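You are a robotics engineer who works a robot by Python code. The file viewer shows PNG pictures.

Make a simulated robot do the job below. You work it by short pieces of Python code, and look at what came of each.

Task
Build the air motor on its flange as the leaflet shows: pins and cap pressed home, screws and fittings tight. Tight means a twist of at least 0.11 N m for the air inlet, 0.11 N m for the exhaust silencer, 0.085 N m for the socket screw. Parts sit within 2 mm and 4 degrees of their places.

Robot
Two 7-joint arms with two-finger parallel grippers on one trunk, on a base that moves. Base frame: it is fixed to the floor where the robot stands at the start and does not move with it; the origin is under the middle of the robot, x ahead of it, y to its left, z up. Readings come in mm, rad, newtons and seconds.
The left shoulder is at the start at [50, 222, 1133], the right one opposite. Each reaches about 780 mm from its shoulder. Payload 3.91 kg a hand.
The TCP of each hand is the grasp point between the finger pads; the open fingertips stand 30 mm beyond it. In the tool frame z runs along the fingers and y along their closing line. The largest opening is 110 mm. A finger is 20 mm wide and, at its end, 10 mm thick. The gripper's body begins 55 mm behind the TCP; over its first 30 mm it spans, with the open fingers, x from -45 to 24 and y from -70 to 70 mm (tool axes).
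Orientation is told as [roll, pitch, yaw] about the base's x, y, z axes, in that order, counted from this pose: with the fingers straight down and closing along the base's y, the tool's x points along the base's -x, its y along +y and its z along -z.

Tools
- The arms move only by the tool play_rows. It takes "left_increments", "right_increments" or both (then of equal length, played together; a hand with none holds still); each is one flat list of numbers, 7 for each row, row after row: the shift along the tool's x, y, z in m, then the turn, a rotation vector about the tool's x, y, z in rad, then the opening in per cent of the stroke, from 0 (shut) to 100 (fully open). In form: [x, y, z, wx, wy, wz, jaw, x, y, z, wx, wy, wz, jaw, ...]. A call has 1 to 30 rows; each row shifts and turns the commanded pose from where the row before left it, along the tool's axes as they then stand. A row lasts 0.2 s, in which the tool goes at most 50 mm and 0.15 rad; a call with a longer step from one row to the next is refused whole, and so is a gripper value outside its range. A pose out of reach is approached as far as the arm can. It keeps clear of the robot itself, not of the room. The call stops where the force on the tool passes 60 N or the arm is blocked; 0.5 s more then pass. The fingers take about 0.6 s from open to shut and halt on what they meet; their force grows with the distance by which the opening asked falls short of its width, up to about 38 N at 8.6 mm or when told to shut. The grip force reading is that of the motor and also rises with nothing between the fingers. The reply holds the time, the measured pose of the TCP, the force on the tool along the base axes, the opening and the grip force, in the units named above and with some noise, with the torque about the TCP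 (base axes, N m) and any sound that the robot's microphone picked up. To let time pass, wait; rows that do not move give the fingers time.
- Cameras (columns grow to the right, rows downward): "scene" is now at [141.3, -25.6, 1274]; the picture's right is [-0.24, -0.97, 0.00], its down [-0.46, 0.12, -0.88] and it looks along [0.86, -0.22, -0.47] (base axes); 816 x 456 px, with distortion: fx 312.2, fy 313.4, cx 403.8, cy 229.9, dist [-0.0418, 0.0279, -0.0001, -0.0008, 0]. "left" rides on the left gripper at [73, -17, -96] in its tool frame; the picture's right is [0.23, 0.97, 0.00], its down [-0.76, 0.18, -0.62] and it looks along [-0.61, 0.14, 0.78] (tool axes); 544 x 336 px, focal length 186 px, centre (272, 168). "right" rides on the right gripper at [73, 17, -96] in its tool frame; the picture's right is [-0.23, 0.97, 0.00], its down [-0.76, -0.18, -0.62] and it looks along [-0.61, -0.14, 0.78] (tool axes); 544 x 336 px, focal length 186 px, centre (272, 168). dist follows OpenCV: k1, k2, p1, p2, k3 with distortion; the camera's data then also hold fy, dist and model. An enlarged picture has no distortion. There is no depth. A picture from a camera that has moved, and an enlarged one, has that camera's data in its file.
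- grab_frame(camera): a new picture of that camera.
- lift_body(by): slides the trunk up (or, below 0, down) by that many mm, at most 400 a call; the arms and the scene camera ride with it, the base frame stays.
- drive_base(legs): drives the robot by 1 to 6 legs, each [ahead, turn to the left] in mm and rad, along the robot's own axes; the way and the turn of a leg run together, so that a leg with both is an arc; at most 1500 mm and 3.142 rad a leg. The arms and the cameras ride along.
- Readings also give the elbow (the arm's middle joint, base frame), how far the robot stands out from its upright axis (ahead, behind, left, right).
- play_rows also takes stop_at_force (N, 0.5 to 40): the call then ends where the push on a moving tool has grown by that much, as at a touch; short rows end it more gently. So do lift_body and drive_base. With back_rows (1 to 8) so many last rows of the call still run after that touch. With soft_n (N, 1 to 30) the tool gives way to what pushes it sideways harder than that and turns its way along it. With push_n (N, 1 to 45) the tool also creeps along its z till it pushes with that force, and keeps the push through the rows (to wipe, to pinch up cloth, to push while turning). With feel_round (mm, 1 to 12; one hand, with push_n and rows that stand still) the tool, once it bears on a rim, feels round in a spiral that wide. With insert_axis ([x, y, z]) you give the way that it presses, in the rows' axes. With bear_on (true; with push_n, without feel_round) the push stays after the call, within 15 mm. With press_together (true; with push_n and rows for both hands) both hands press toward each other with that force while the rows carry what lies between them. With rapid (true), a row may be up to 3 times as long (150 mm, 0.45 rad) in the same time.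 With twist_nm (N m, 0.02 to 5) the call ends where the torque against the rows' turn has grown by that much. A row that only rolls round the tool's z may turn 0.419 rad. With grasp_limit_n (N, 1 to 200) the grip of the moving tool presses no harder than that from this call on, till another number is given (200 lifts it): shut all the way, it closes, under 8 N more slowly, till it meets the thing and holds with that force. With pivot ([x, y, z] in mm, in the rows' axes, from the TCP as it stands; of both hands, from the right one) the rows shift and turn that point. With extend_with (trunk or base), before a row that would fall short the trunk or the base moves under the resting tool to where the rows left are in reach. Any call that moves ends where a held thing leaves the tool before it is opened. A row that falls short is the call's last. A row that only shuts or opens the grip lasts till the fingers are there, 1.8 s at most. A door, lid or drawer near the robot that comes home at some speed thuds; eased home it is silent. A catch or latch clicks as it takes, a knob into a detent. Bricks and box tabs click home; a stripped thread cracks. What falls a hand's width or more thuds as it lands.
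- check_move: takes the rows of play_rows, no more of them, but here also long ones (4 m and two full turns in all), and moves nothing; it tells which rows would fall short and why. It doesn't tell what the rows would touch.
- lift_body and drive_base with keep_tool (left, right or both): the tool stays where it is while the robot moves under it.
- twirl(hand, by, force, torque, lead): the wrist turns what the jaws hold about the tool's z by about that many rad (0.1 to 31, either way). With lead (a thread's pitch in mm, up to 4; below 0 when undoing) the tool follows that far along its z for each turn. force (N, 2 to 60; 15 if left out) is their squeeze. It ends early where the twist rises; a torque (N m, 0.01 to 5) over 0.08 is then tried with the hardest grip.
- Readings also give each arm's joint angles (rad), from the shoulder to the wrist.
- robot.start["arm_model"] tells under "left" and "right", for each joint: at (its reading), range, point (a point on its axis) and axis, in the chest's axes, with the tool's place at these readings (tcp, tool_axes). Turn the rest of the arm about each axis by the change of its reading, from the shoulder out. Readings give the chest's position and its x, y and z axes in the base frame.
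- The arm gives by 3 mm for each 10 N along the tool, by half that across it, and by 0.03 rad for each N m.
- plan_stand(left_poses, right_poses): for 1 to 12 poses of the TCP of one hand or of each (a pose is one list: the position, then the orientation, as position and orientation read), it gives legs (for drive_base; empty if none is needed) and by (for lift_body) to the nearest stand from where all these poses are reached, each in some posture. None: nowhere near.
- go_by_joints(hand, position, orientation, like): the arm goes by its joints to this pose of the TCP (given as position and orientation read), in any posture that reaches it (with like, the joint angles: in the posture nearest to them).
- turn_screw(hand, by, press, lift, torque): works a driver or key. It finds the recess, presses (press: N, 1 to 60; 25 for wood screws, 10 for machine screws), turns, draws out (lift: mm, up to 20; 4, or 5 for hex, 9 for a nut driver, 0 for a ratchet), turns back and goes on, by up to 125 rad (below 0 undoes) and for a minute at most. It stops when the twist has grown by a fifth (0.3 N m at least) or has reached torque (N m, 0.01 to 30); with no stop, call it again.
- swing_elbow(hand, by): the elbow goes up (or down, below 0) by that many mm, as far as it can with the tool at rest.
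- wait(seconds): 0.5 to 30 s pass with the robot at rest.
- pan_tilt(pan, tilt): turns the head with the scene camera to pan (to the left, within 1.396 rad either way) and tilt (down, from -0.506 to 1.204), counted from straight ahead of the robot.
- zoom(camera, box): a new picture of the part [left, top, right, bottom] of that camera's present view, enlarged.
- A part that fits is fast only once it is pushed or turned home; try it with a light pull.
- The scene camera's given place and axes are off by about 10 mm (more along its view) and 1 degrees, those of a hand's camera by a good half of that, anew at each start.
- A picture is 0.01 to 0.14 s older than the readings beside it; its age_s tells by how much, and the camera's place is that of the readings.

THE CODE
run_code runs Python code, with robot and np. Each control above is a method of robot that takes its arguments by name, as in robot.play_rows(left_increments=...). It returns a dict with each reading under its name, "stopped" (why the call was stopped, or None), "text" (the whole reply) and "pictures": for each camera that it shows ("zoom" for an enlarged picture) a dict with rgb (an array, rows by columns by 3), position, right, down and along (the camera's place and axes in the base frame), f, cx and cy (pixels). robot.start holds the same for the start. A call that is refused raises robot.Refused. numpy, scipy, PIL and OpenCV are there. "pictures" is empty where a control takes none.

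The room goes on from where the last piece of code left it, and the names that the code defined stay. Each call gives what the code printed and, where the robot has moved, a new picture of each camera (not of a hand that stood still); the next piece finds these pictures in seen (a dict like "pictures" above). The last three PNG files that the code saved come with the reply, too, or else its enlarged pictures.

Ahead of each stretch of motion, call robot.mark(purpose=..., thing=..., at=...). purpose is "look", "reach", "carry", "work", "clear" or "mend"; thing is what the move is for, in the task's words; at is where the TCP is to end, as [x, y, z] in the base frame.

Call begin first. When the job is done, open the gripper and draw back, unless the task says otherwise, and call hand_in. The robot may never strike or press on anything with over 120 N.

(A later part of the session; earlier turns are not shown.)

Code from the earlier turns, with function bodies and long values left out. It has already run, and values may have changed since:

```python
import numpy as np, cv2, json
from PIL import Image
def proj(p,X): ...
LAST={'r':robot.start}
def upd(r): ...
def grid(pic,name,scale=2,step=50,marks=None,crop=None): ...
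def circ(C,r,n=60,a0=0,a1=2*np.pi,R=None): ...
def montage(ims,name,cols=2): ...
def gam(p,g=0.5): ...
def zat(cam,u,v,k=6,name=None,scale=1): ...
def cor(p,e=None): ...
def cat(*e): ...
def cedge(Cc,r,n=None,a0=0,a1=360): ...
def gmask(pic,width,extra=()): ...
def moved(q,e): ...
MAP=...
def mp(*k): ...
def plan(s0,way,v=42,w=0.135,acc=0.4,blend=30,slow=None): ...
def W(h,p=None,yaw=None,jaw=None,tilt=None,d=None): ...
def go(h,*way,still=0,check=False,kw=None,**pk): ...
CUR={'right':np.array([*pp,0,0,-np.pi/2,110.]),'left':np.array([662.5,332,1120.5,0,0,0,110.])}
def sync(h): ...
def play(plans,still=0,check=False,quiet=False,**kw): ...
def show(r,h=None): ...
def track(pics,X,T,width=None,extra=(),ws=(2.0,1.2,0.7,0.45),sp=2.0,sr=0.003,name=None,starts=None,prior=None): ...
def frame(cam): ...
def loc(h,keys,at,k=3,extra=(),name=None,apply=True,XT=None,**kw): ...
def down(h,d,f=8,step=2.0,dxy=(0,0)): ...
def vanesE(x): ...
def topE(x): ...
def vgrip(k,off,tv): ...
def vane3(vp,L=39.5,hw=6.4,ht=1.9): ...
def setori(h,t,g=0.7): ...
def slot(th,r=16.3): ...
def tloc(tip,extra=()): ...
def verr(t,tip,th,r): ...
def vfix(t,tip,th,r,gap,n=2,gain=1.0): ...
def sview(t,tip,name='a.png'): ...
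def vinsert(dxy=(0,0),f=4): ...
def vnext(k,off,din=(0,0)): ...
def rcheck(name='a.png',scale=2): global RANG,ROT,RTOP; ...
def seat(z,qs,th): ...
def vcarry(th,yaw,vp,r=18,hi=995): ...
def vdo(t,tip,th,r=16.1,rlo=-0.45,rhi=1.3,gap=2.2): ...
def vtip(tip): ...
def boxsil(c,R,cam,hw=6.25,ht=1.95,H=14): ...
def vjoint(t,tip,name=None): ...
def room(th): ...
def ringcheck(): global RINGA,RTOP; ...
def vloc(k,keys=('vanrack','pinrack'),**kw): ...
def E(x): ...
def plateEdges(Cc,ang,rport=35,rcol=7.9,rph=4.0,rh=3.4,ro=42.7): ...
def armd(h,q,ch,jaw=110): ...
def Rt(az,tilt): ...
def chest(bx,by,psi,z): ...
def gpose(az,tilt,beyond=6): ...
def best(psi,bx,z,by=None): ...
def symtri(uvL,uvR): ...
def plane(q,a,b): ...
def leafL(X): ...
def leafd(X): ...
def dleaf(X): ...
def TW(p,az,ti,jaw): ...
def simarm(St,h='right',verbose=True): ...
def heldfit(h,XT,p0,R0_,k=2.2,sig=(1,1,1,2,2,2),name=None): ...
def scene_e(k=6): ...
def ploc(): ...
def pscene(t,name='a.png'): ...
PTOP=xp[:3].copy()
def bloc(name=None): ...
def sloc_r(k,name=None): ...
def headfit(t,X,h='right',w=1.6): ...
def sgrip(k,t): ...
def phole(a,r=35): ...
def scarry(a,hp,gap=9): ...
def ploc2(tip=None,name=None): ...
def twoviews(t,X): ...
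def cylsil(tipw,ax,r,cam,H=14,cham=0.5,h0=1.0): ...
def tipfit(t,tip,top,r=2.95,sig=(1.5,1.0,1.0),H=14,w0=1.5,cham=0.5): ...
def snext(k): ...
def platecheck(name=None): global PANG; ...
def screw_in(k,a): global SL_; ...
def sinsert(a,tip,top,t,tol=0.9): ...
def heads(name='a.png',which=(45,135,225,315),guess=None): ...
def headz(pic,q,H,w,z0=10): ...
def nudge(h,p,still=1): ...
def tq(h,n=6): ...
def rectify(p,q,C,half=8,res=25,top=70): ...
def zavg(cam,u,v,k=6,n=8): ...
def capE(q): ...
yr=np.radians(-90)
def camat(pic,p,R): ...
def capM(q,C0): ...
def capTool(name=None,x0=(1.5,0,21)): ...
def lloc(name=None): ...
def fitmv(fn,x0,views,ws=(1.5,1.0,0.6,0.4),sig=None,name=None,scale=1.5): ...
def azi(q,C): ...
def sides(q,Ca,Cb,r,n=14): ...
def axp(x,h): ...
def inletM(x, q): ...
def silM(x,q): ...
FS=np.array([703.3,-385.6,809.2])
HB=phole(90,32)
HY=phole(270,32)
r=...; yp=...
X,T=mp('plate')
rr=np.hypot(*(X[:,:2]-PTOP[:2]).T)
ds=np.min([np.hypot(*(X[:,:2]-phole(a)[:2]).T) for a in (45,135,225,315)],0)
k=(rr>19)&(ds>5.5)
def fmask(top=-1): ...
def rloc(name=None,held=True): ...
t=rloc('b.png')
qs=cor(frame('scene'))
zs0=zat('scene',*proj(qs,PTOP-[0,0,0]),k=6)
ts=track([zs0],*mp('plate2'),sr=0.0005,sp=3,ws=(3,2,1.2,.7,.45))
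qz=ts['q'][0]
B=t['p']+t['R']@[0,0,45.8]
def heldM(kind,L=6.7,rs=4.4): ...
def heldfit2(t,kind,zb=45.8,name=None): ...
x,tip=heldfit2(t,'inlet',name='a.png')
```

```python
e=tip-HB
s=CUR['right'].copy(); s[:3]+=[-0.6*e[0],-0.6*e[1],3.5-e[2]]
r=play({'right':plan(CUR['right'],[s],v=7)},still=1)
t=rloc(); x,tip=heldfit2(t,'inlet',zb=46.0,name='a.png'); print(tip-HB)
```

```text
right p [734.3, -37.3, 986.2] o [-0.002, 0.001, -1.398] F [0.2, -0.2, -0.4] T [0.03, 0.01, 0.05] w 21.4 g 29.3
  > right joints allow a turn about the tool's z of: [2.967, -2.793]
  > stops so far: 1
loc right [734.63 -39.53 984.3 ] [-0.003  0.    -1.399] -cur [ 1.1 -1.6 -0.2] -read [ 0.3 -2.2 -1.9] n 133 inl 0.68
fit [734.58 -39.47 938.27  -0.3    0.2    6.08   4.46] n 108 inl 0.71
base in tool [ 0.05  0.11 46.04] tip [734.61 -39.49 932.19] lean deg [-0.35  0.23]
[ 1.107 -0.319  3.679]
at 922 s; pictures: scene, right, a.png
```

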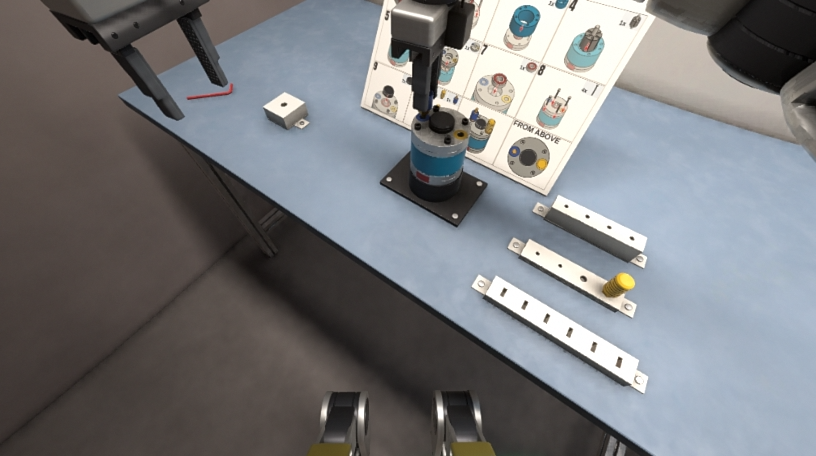

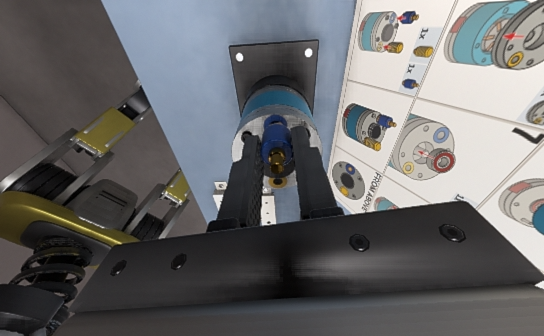

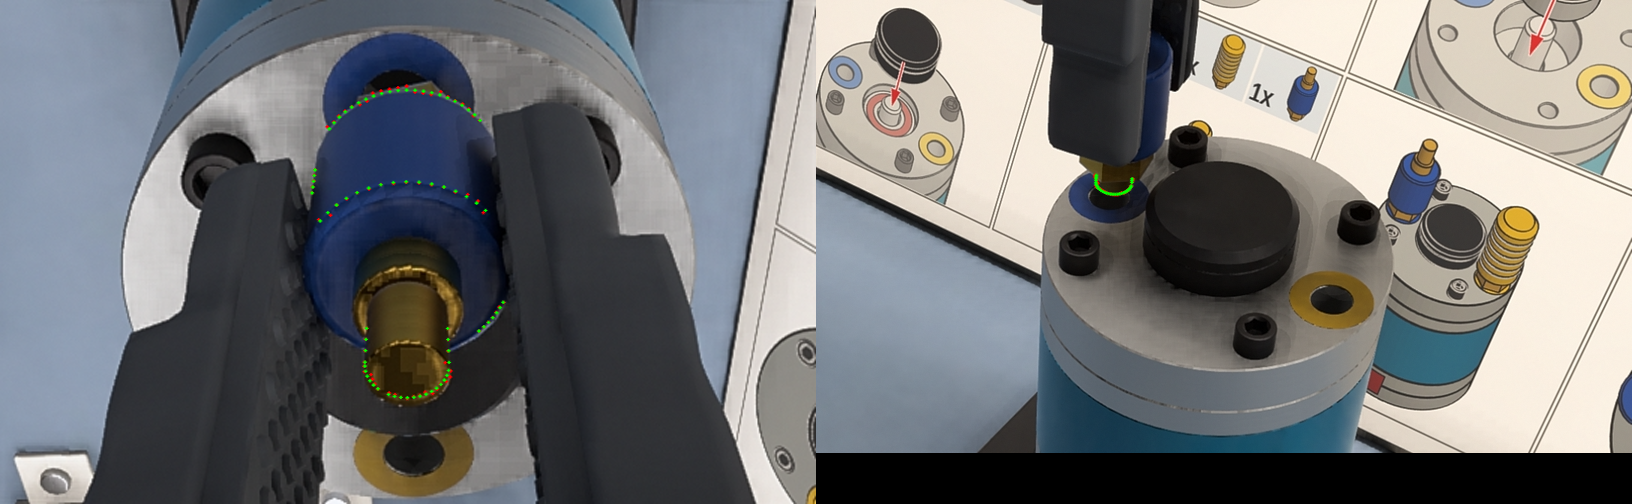

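```python
r=down('right',10,f=4,step=1.25,dxy=(-0.8,0.2))
t=rloc(); B=t['p']+t['R']@[0,0,46.03]; print('base - port',B-HB)
qs=cor(frame('scene')); zs1=zat('scene',*proj(qs,HB+[0,0,10]),k=9)
montage([gam(zs1,0.6),t['pics'][1]['rgb']],'a.png')
```

```text
right p [731.8, -37.4, 979.3] o [-0.004, 0.001, -1.398] F [-0.6, 0.5, 0.8] T [0.02, 0.04, -0.02] w 21.4 g 28.3
  > right joints allow a turn about the tool's z of: [3.142, -2.793]
  > stops so far: 1
  > stopped in row 9 (right hand): the force on the tool changed by as much as was asked; the commanded pose now lies on the row's line, as far along as the tool got
went down 6.9
loc right [733.71 -38.84 977.69] [-0.004  0.001 -1.399] -cur [-0.3  0.6 -0.3] -read [ 1.9 -1.4 -1.6] n 124 inl 0.8
base - port [-0.001  0.337  3.147]
at 924 s; pictures: scene, right, a.png
```

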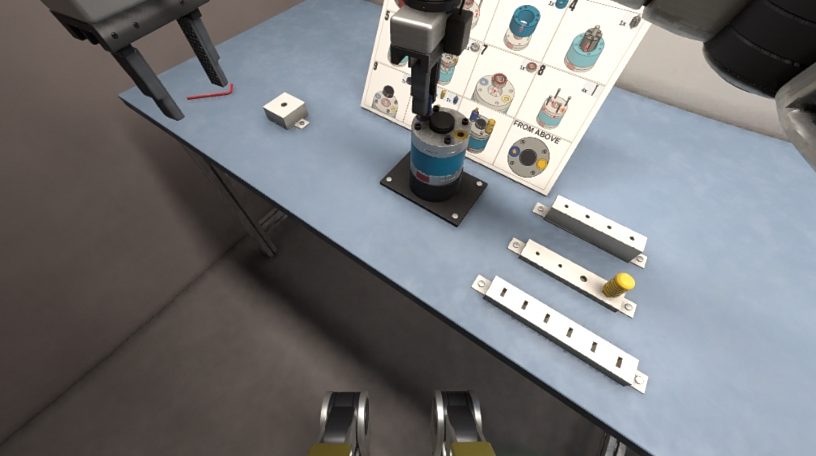

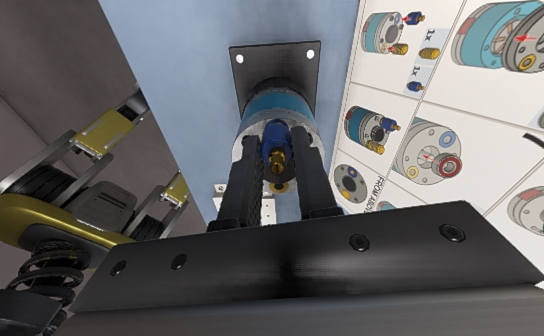

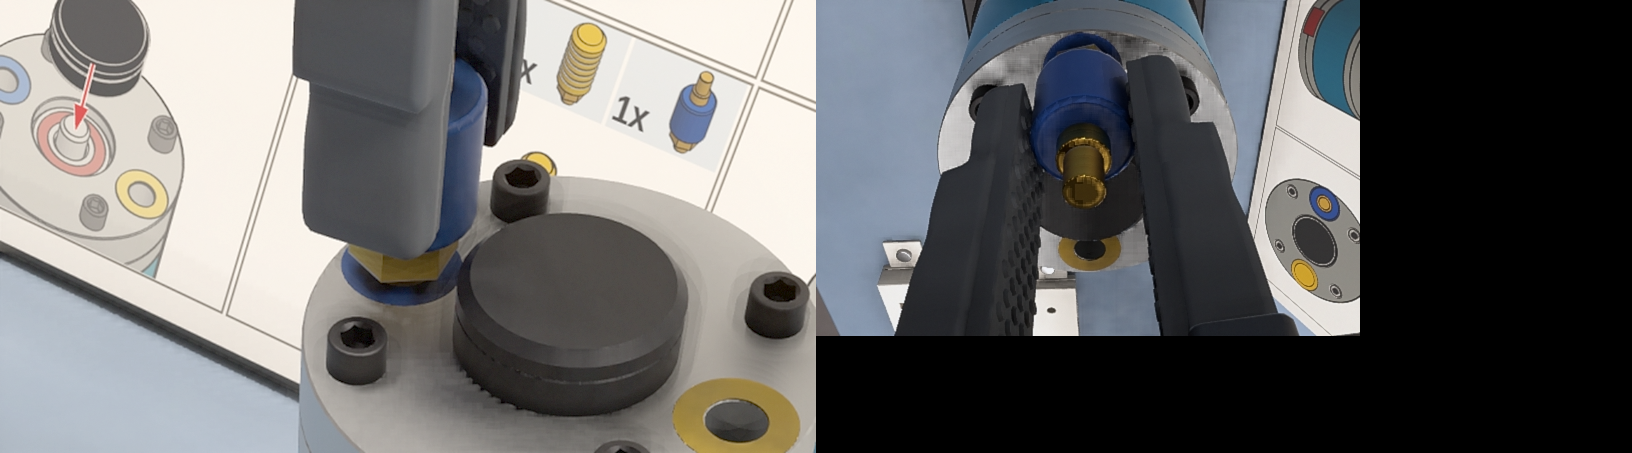

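```python
robot.mark(purpose='work',thing='air inlet',at=[float(HB[0]),float(HB[1]),974.6])
r=upd(robot.twirl(hand='right',by=31,force=20,torque=0.18,lead=0.9)); show(r,'right'); sync('right')
t=rloc()
qs=cor(frame('scene')); zs1=zat('scene',*proj(qs,HB+[0,0,10]),k=9)
montage([gam(zs1,0.6),t['pics'][1]['rgb']],'a.png')
```

```text
right p [733.1, -38.5, 977.1] o [-0.008, -0.013, -1.591] F [1.1, 0.1, -0.6] T [-0.02, 0.01, -0.02] w 34.7 g 0.1
  > stops so far: 1
  > fingers rolled: 18.57
  > strokes: 9
  > stopped: the twist at the wrist rose to the torque asked for
loc right [733.91 -38.96 975.37] [-0.007 -0.015 -1.591] -cur [-1.4  1.5 -0.4] -read [ 0.8 -0.5 -1.7] n 144 inl 0.69
at 992 s; pictures: scene, right, a.png
```

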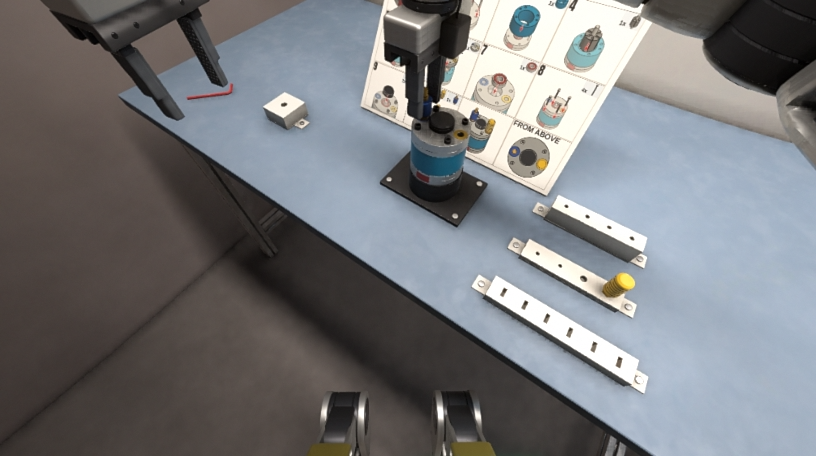

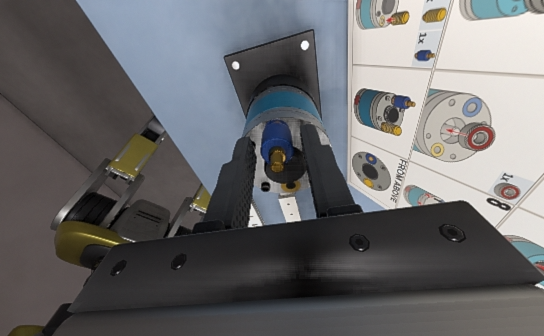

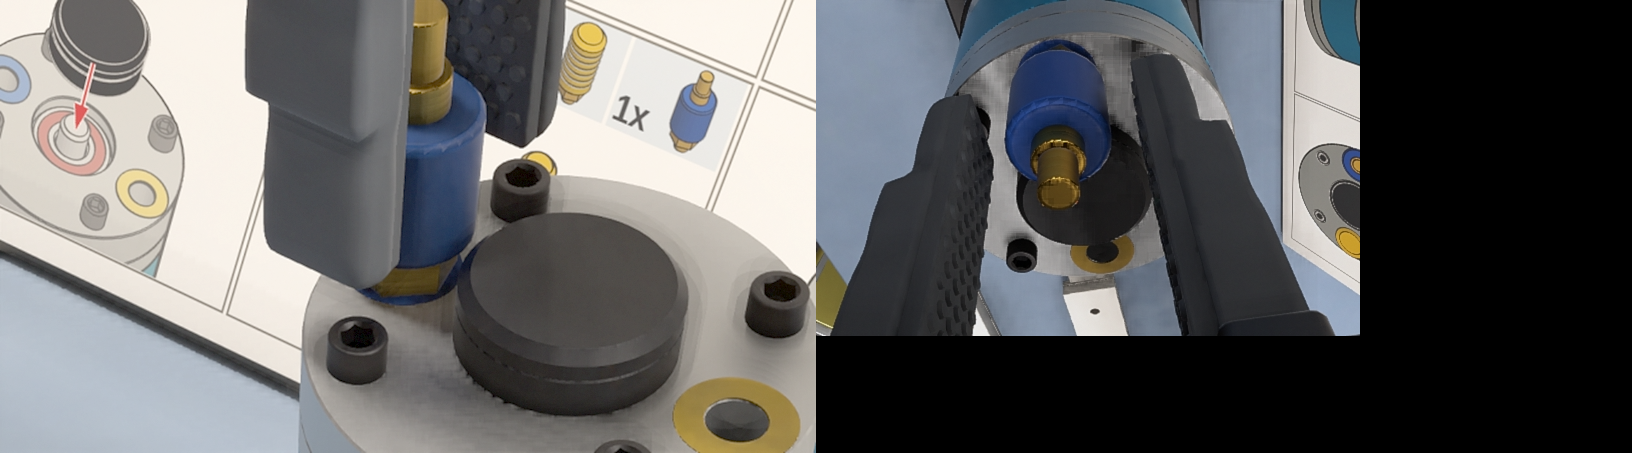

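```python
qr=moved(cor(frame('right')),t['e']); zr=zat('right',*proj(qr,HB+[0,0,25]),k=4.2); qzr=moved(cor(zr),t['e'])
fn=lambda x,q: inletM(np.array([*x[:5],11.33,8.22,29.47,45.55,4.13]),q)
x=fitmv(fn,[*HB,0,0],[(zr,qzr,gmask(zr,35))],sig=[.3,.05,3,.3,.05],ws=(1.2,.7,.45),name='a.png'); print(x[:3]-HB)
```

```text
fit [733.7  -39.16 928.26   0.07   0.  ] n 122 inl 0.49
[ 0.199  0.012 -0.252]
at 992 s; pictures: a.png
```

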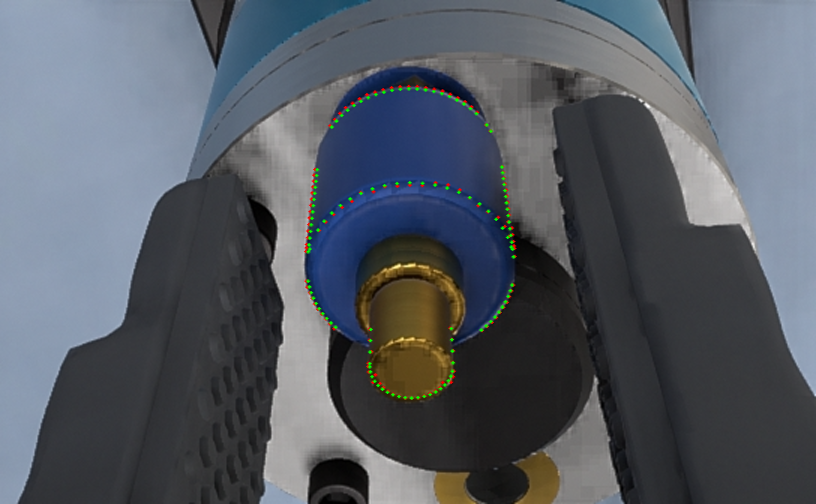

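```python
setori('right',t,1.0); s0=CUR['right']; print(s0)
robot.mark(purpose='reach',thing='exhaust silencer',at=[float(FS[0]),float(FS[1]),861.])
way=[W('right',[s0[0],s0[1],1022],yaw=s0[5],jaw=36),W('right',[725,-160,1018],yaw=yr,jaw=37),W('right',[FS[0],FS[1]+4,930],yaw=yr,jaw=38),W('right',[FS[0],FS[1],896],yaw=yr,jaw=38)]
St=plan(s0,way,blend=[14,50,22,0],v=40,acc=0.33); print(St[:,:3].round(1))
r=play({'right':St},still=1)
tr=loc('right',('pinrack','scrrack','vanrack'),[[703,-350,809],[795,-365,830],[613,-370,815]],k=[2.0,2.2,2.2],extra=[np.concatenate([circ([0,0,40],14,12),circ([0,0,88],14,12)])])
print(tr['p']-FS)
qs=cor(frame('scene')); zs1=zat('scene',*proj(qs,PTOP+[0,0,15]),k=7)
montage([gam(zs1,0.7),tr['pics'][0]['rgb']],'a.png')
```

```text
[733.912 -38.959 975.366  -0.008  -0.014  -1.591   0.   ]
[[ 733.9  -39.   981.8]
 [ 733.9  -39.  1001.1]
 [ 732.7  -55.6 1021.4]
 [ 729.8  -95.  1020.1]
 [ 726.8 -134.3 1017.8]
 [ 723.6 -172.9 1010.6]
 [ 720.1 -210.2  998.1]
 [ 716.5 -246.7  983.6]
 [ 712.9 -283.3  969. ]
 [ 709.3 -319.8  954.5]
 [ 705.8 -356.4  940. ]
 [ 703.4 -381.3  921.3]
 [ 703.3 -384.8  902.4]
 [ 703.3 -385.6  896. ]]
right p [703.6, -382.5, 897.3] o [-0.002, 0.004, -1.574] F [-0.2, -0.8, -0.4] T [0.03, -0.01, 0.03] w 37.0 g 0.1
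  > right joints allow a turn about the tool's z of: [2.967, -2.967]
  > stops so far: 1
loc right [ 704.08 -385.06  895.14] [-0.002  0.005 -1.571] -cur [ 0.8  0.5 -0.9] -read [ 0.5 -2.6 -2.2] n 484 inl 0.7
[ 0.777  0.539 85.936]
at 995 s; pictures: scene, right, a.png
```

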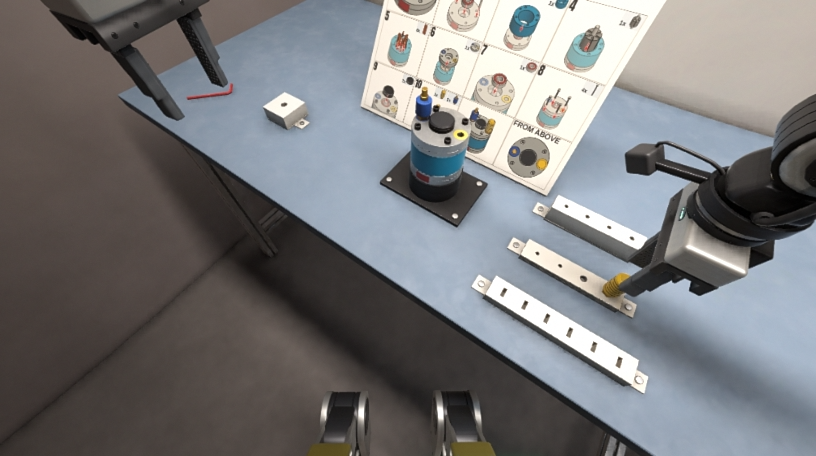

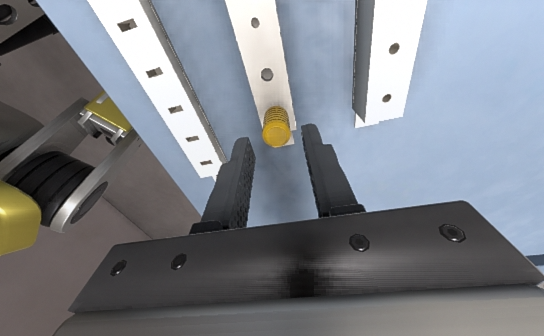

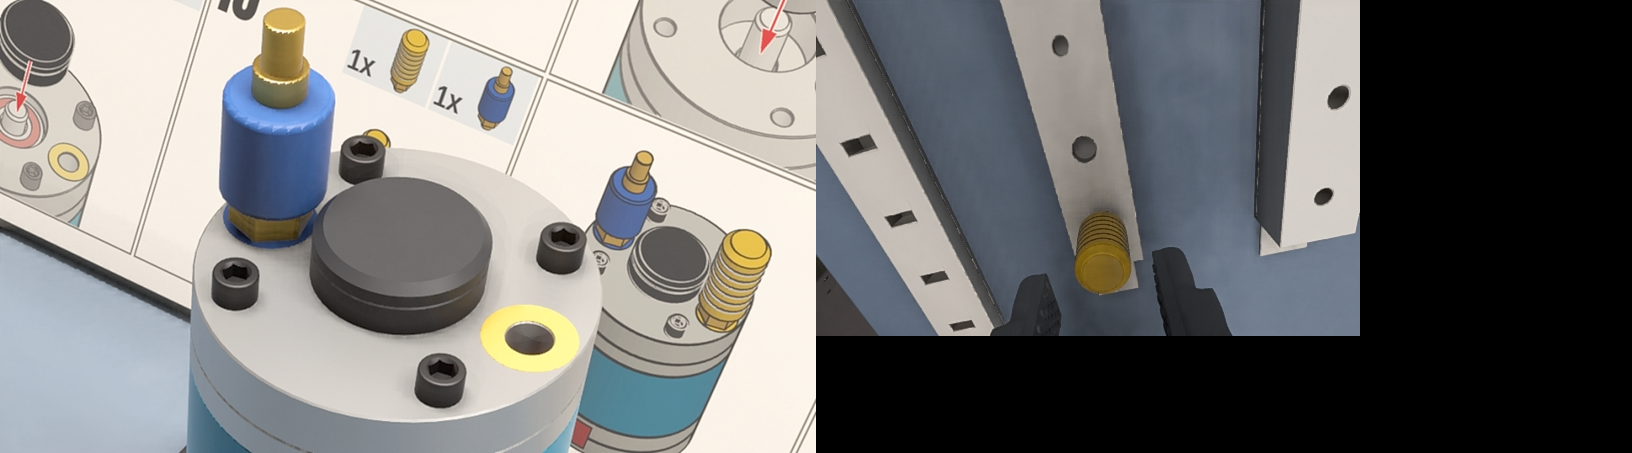

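```python
setori('right',tr)
r=go('right',W('right',[FS[0]+0.2,FS[1]+0.1,860.5],jaw=34,yaw=yr),v=12,still=1)
tr=loc('right',('pinrack','scrrack','vanrack'),[[703,-350,809],[795,-365,830],[613,-370,815]],k=[1.8,2.0,2.0],extra=[np.concatenate([circ([0,0,5],14,12),circ([0,0,52],14,12)])])
print(tr['p']-FS)
qr=moved(cor(frame('right')),tr['e']); zr=zat('right',*proj(qr,FS+[0,0,25]),k=4.2); qzr=moved(cor(zr),tr['e'])
def silH(x,q):
    a=azi(q,x[:3]); R=11.33
    return cat(sides(q,axp(x,12),axp(x,41),R,24),cedge(axp(x,x[5]),R,20,a-50,a+50),cedge(axp(x,x[6]),R,30,a+95,a+265),cedge(axp(x,x[7]),x[8],30,a-100,a+100))
xs=fitmv(silH,[*FS,0,0,8.16,42,45,8.5],[(zr,qzr,gmask(zr,35))],sig=[1,1,.01,.5,.05,2,2,2,1],ws=(1.2,.7,.45),name='a.png')
```

```text
right p [702.3, -385.2, 861.0] o [0.003, -0.002, -1.574] F [0.4, 0.5, -0.3] T [0.0, -0.04, 0.02] w 34.3 g 0.0
  > right joints allow a turn about the tool's z of: [2.967, -2.967]
  > stops so far: 1
loc right [ 702.82 -387.52  860.36] [ 0.002  0.    -1.573] -cur [-0.7 -2.  -0.1] -read [ 0.5 -2.3 -0.6] n 432 inl 0.69
[-0.48  -1.92  51.159]
fit [ 703.57 -385.1   809.2     0.07    0.      9.89   42.21   45.1     7.89] n 128 inl 0.8
at 997 s; pictures: scene, right, a.png
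```

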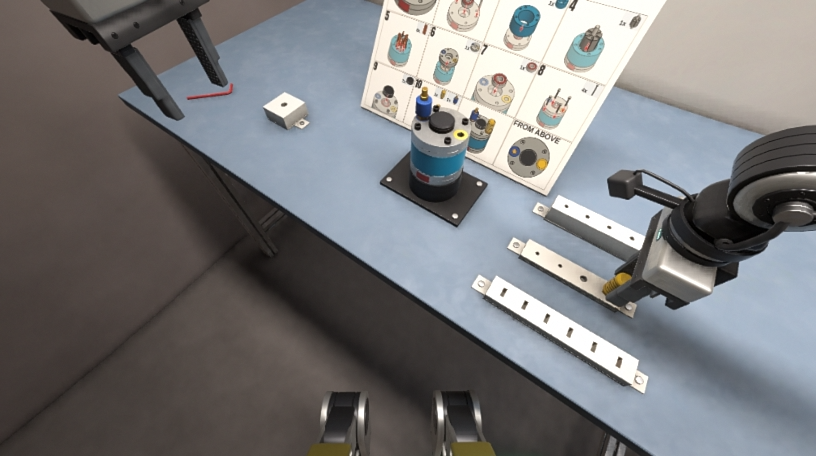

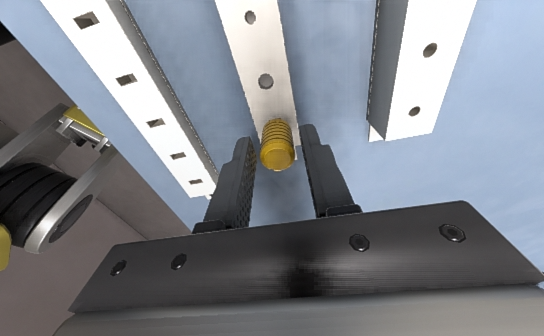

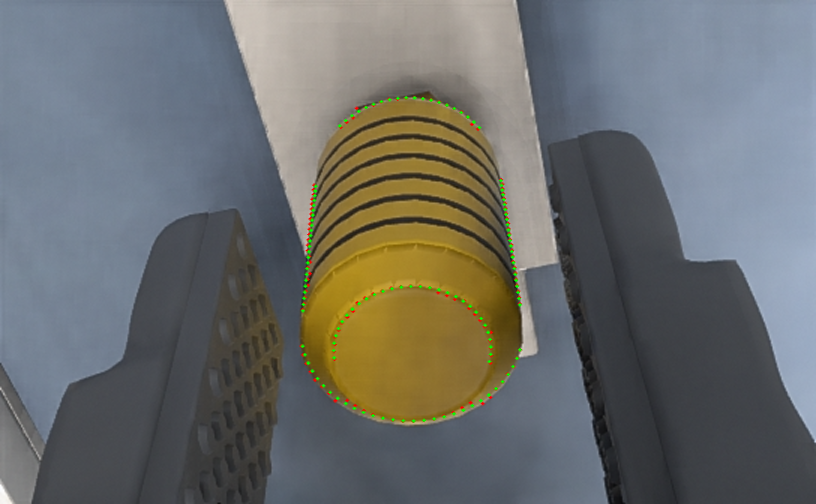

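```python
r=nudge('right',tr['p']+np.array([0.4,1.5,0]))
tr=loc('right',('pinrack','scrrack','vanrack'),[[703,-350,809],[795,-365,830],[613,-370,815]],k=[1.8,2.0,2.0],extra=[np.concatenate([circ([0,0,5],14,12),circ([0,0,52],14,12)])])
qr=moved(cor(frame('right')),tr['e']); zr=zat('right',*proj(qr,FS+[0,0,25]),k=4.2); qzr=moved(cor(zr),tr['e'])
SILP=xs[5:].copy()
xs2=fitmv(lambda x,q: silH(np.array([*x,*SILP]),q),[*xs[:3],0,0],[(zr,qzr,gmask(zr,35))],sig=[1,1,.01,.5,.05],ws=(1.2,.7,.45),name='a.png')
bt=tr['R'].T@(xs2[:3]-tr['p']); print('base in tool',bt)
if np.hypot(*bt[:2])<1.1:
    r=upd(robot.play_rows(right_increments=[0,0,0,0,0,0,0],grasp_limit_n=30)); show(r,'right'); CUR['right'][6]=0
    if 18<r['right_width']<24:
        s0=CUR['right']
        robot.mark(purpose='carry',thing='exhaust silencer',at=[float(HY[0]),float(HY[1]),983.])
        way=[W('right',[s0[0],s0[1],905],yaw=yr),W('right',[715,-260,1015],yaw=yp-0.08),W('right',[HY[0],HY[1]-2,1018],yaw=yp),W('right',[HY[0],HY[1]-0.5,998],yaw=yp)]
        St=plan(s0,way,blend=[22,50,12,0],v=38,acc=0.3); print(St[:,:3].round(1))
        r=play({'right':St},still=1)
        t=loc('right',('plate2','riv'),[PTOP-[0,0,10],PTOP],k=[1.8,2.8],extra=[np.concatenate([circ([0,0,5],13,12),circ([0,0,52],13,12),circ([0,0,60],6,12)])],name='b.png')
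        qs=cor(frame('scene')); zs1=zat('scene',*proj(qs,HY+[0,0,20]),k=7)
        Image.fromarray(gam(zs1,0.7)).save('a.png')
```

```text
loc right [ 703.11 -385.01  860.16] [ 0.002  0.001 -1.572] -cur [-0.1  1.  -0.2] -read [ 0.3 -1.9 -1.1] n 437 inl 0.68
fit [ 703.61 -385.11  809.2    -0.02   -0.  ] n 127 inl 0.82
base in tool [-0.129  0.396 50.96 ]
right p [702.8, -383.2, 861.5] o [0.002, -0.001, -1.574] F [0.4, -0.3, -0.5] T [-0.01, 0.03, -0.05] w 21.3 g 29.3
  > right joints allow a turn about the tool's z of: [2.967, -2.967]
  > stops so far: 1
[[ 703.1 -385.   865.3]
 [ 703.1 -385.   880.6]
 [ 703.6 -379.8  905.4]
 [ 705.8 -356.3  930.3]
 [ 708.4 -329.3  954. ]
 [ 711.  -302.4  977.7]
 [ 713.8 -273.6  999.1]
 [ 717.3 -240.4 1012.2]
 [ 721.4 -204.9 1016.1]
 [ 725.5 -169.2 1016.8]
 [ 729.5 -134.8 1017.4]
 [ 732.4 -109.6 1016.4]
 [ 732.9 -104.1 1003.1]
 [ 732.9 -103.7  998. ]]
right p [733.1, -102.3, 998.3] o [-0.006, 0.002, -1.394] F [-0.2, 0.3, -1.2] T [-0.02, -0.03, 0.0] w 21.3 g 28.5
  > right joints allow a turn about the tool's z of: [2.967, -2.967]
  > stops so far: 1
loc right [ 733.27 -104.07  997.52] [-0.006 -0.002 -1.394] -cur [ 0.4 -0.4 -0.5] -read [ 0.2 -1.8 -0.8] n 271 inl 0.6
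at 1001 s; pictures: scene, right, b.png, a.png
```

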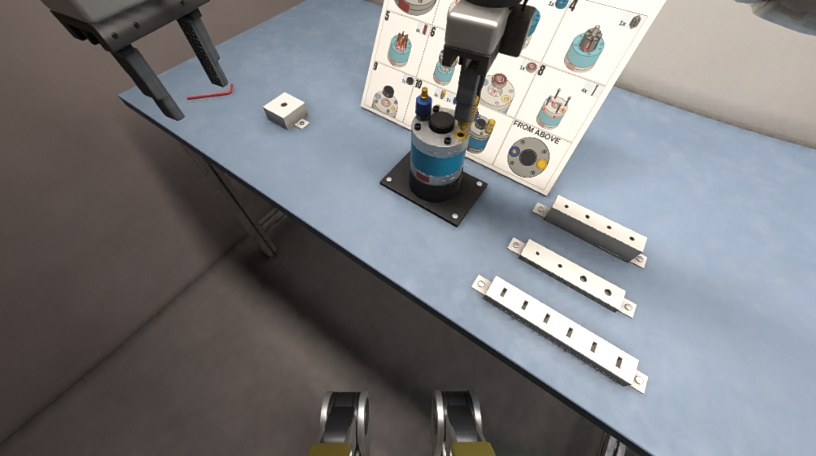

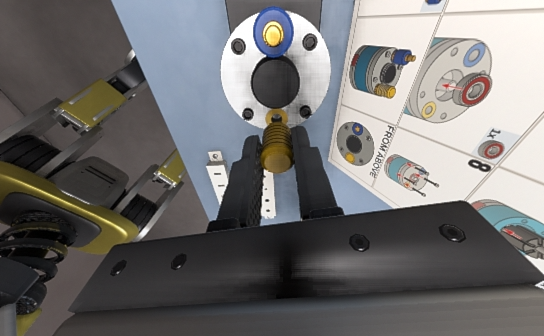

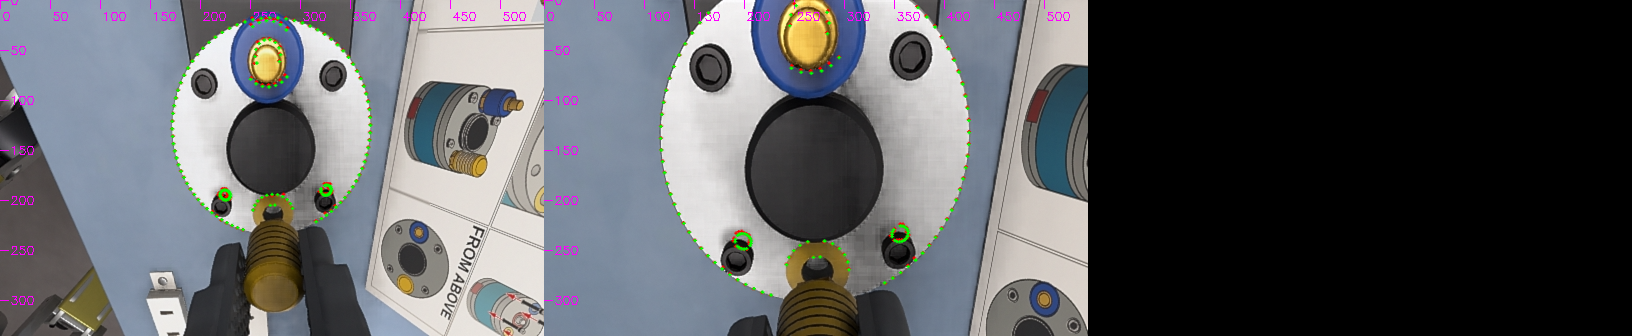

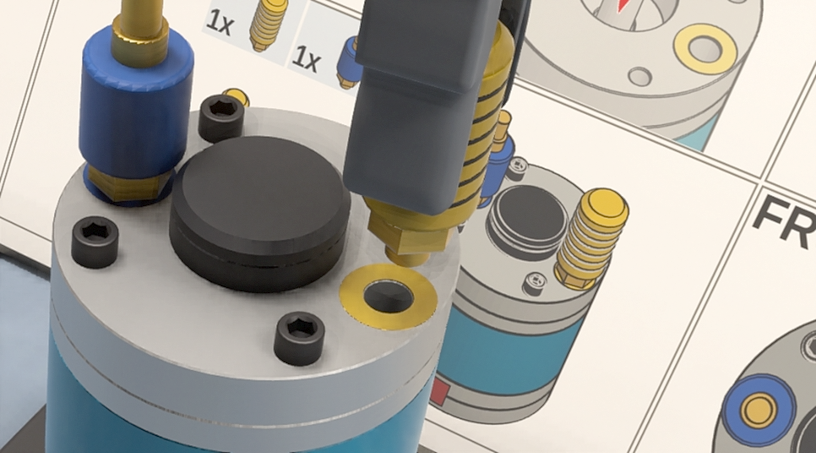

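```python
X,T=MAP['plate2']; k=np.hypot(*(X[:,:2]-HB[:2]).T)>15
MAP['plate3']=(X[k],T[k])
def rloc(name=None):
    return loc('right',('plate3',),[PTOP,PTOP],k=[2.0,2.7],extra=[np.concatenate([circ([0,0,5],13,12),circ([0,0,52],13,12),circ([0,0,60],6,12)])],name=name)
def heldM(kind):
    def fn(x,q):
        a=azi(q,x[:3])
        if q['cam']=='scene':
            return cat(cedge(axp(x,-x[5]),x[6],24,a-85,a+85),sides(q,axp(x,-x[5]+0.3),axp(x,-x[5]+2.0),x[6],4))
        return silH(np.array([*x[:5],*SILP]),q)
    return fn
def heldfit2(t,kind,zb=51,name=None):
    qr=moved(cor(frame('right')),t['e']); B=t['p']+t['R']@[0,0,zb]
    zr=zat('right',*proj(qr,B+[0,0,25]),k=4.2); qzr=moved(cor(zr),t['e'])
    qs=cor(frame('scene')); zs0=zat('scene',*proj(qs,PTOP+[0,0,8]),k=6); ts=track([zs0],*mp('plate3'),sr=0.0005,sp=3,ws=(3,2,1.2,.7,.45)); qz=ts['q'][0]; print(ts['e'][:3])
    x=fitmv(heldM(kind),[*B,0,0,6.2,4.45],[(zr,qzr,gmask(zr,LAST['r']['right_width']+1)),(zs0,qz,None)],sig=[1.5,1.5,.5,1,1,.5,.2],ws=(1.0,.7,.45),name=name)
    tip=axp(x,-x[5]); print('base in tool',(t['R'].T@(x[:3]-t['p'])).round(2),'tip',tip.round(2),'lean deg',np.degrees(x[3:5]/50).round(2))
    return x,tip
t=rloc(); x,tip=heldfit2(t,'sil',name='a.png'); print(tip-HY)
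```

```text
loc right [ 733.28 -104.21  997.42] [-0.006  0.    -1.394] -cur [ 0.  -0.1 -0.1] -read [ 0.2 -1.9 -0.9] n 156 inl 0.9
[-0.592 -0.782 -1.583]
fit [ 733.42 -104.74  946.41    0.01    0.26    5.96    4.4 ] n 99 inl 0.65
base in tool [-0.57  0.35 51.01] tip [ 733.42 -104.77  940.45] lean deg [0.01 0.3 ]
[ 0.527 -1.595 11.939]
at 1001 s; pictures: a.png
```

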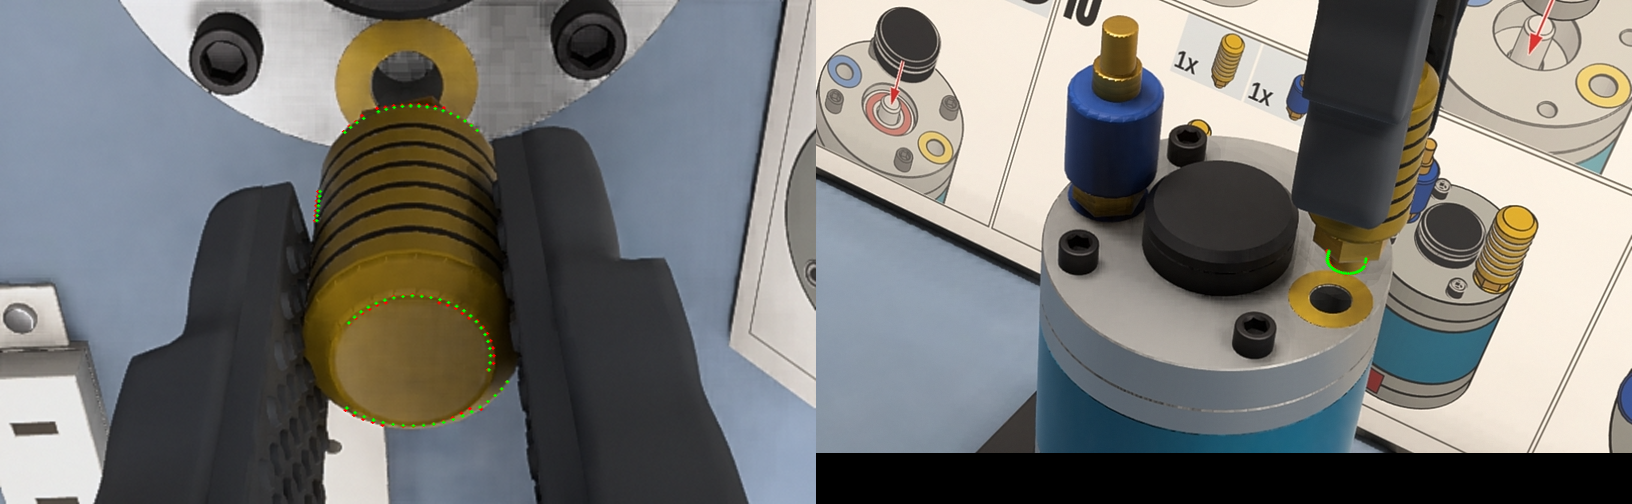

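```python
e=tip-HY
s=CUR['right'].copy(); s[:3]+=[-0.6*e[0],-0.7*e[1],3.0-e[2]]
r=play({'right':plan(CUR['right'],[s],v=6)},still=1)
t=rloc(); x,tip=heldfit2(t,'sil',name='a.png'); print(tip-HY)
```

```text
right p [732.8, -101.0, 989.0] o [-0.003, 0.001, -1.396] F [0.1, -0.5, -0.4] T [-0.03, 0.02, -0.02] w 21.3 g 29.4
  > right joints allow a turn about the tool's z of: [2.967, -2.967]
  > stops so far: 1
loc right [ 733.   -102.96  988.73] [-0.004  0.002 -1.396] -cur [0.  0.1 0.2] -read [ 0.2 -2.  -0.3] n 133 inl 0.89
[-1.721 -1.283 -0.767]
fit [ 733.05 -103.61  937.67    0.25    0.38    6.05    4.45] n 97 inl 0.64
base in tool [-0.73  0.11 51.06] tip [ 733.02 -103.66  931.62] lean deg [0.29 0.44]
[ 0.121 -0.484  3.106]
at 1002 s; pictures: scene, right, a.png
```

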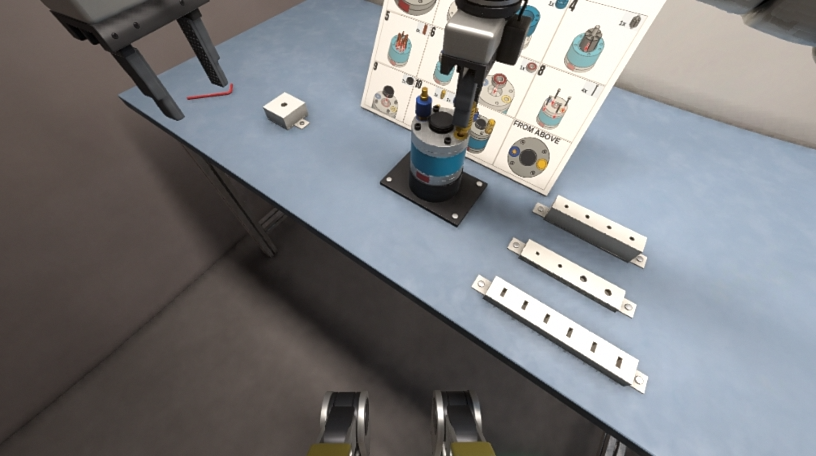

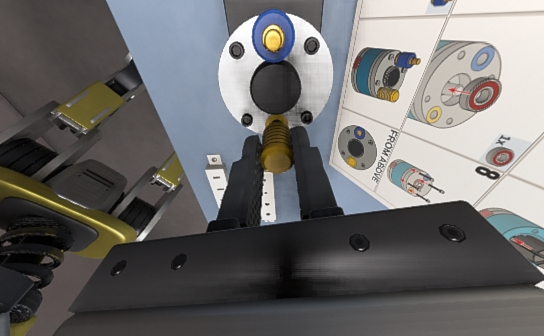

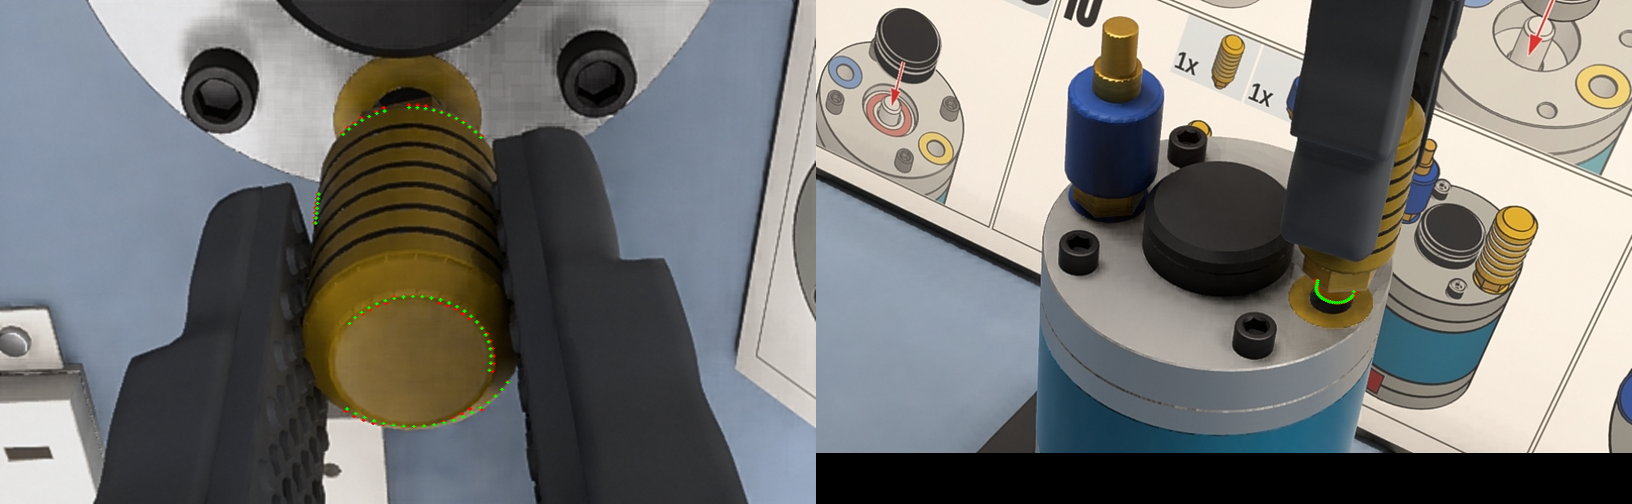

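```python
r=down('right',10,f=4,step=1.25,dxy=(0,0.25))
t=rloc(); B=t['p']+t['R']@[-0.6,0.1,51.03]; print('base - port',B-HY)
qs=cor(frame('scene')); zs1=zat('scene',*proj(qs,HY+[0,0,10]),k=9)
montage([gam(zs1,0.6),t['pics'][1]['rgb']],'a.png')
```

```text
right p [733.3, -99.9, 983.2] o [-0.003, 0.0, -1.396] F [0.0, 0.3, 1.0] T [-0.02, 0.03, -0.02] w 21.3 g 28.5
  > right joints allow a turn about the tool's z of: [2.967, -2.967]
  > stops so far: 1
  > stopped in row 8 (right hand): the force on the tool changed by as much as was asked; the commanded pose now lies on the row's line, as far along as the tool got
went down 5.8
loc right [ 732.83 -102.22  982.89] [-0.004  0.    -1.394] -cur [-2.7 -0.3  1. ] -read [-0.5 -2.3 -0.3] n 120 inl 0.93
base - port [-0.052  0.356  3.347]
at 1004 s; pictures: scene, right, a.png
```

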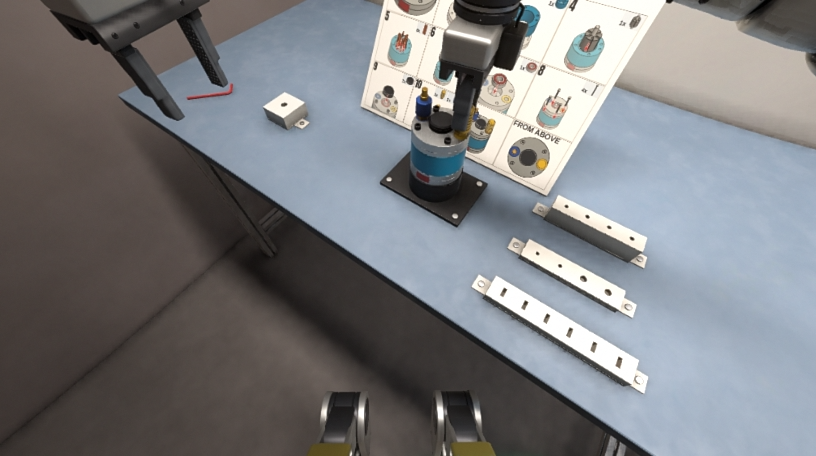

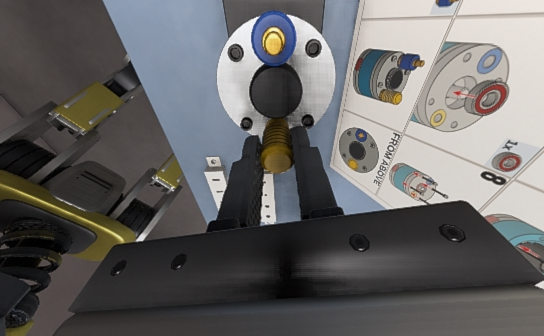

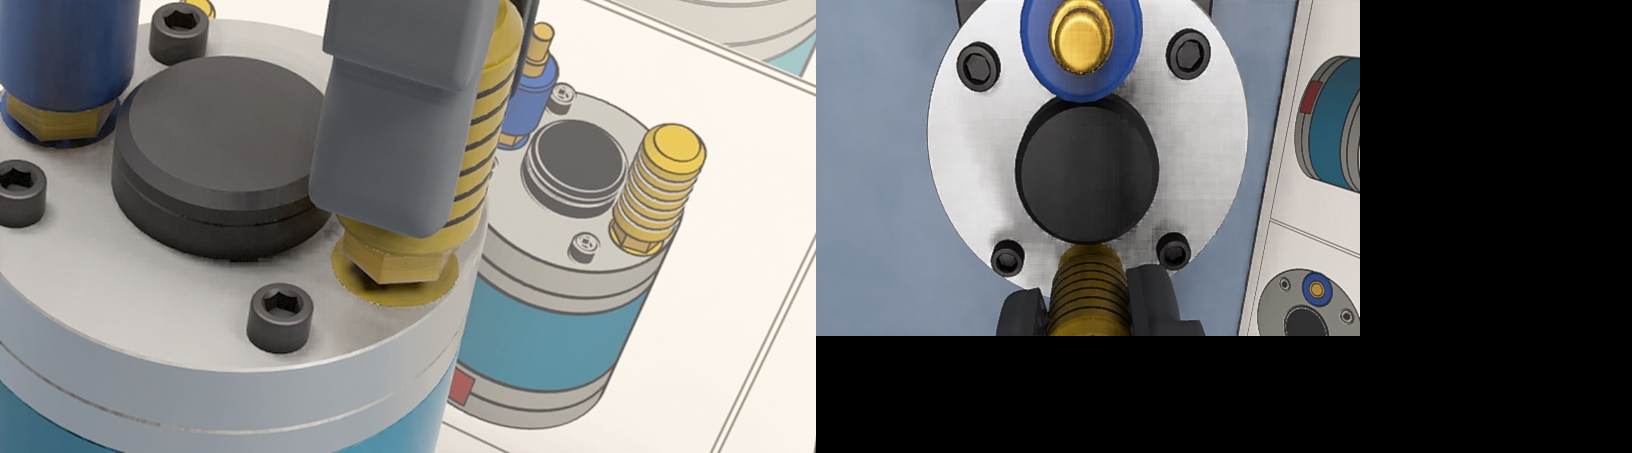

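```python
robot.mark(purpose='work',thing='exhaust silencer',at=[float(HY[0]),float(HY[1]),979.6])
r=upd(robot.twirl(hand='right',by=31,force=20,torque=0.18,lead=0.95)); show(r,'right'); sync('right'); CUR['right'][6]=r['right_width']
t=rloc()
qr=moved(cor(frame('right')),t['e']); zr=zat('right',*proj(qr,HY+[0,0,25]),k=4.2); qzr=moved(cor(zr),t['e'])
x=fitmv(lambda x,q: silH(np.array([*x,*SILP]),q),[*HY,0,0],[(zr,qzr,gmask(zr,r['right_width']))],sig=[.3,.05,3,.3,.05],ws=(1.2,.7,.45),name='b.png'); print(x[:3]-HY)
qs=cor(frame('scene')); zs1=zat('scene',*proj(qs,HY+[0,0,10]),k=9)
Image.fromarray(gam(zs1,0.6)).save('a.png')
```

```text
right p [733.5, -101.0, 979.8] o [-0.004, -0.008, -0.841] F [-0.4, 0.3, 0.9] T [0.01, 0.02, 0.02] w 34.9 g 0.1
  > stops so far: 1
  > fingers rolled: 19.059
  > strokes: 9
  > stopped: the twist at the wrist rose to the torque asked for
loc right [ 733.16 -103.27  978.95] [-0.005 -0.009 -0.843] -cur [-2.5 -0.3  0.4] -read [-0.3 -2.3 -0.9] n 111 inl 0.83
fit [ 733.05 -103.16  927.46   -0.01   -0.  ] n 124 inl 0.56
[ 0.154  0.014 -1.056]
at 1074 s; pictures: scene, right, b.png, a.png
```

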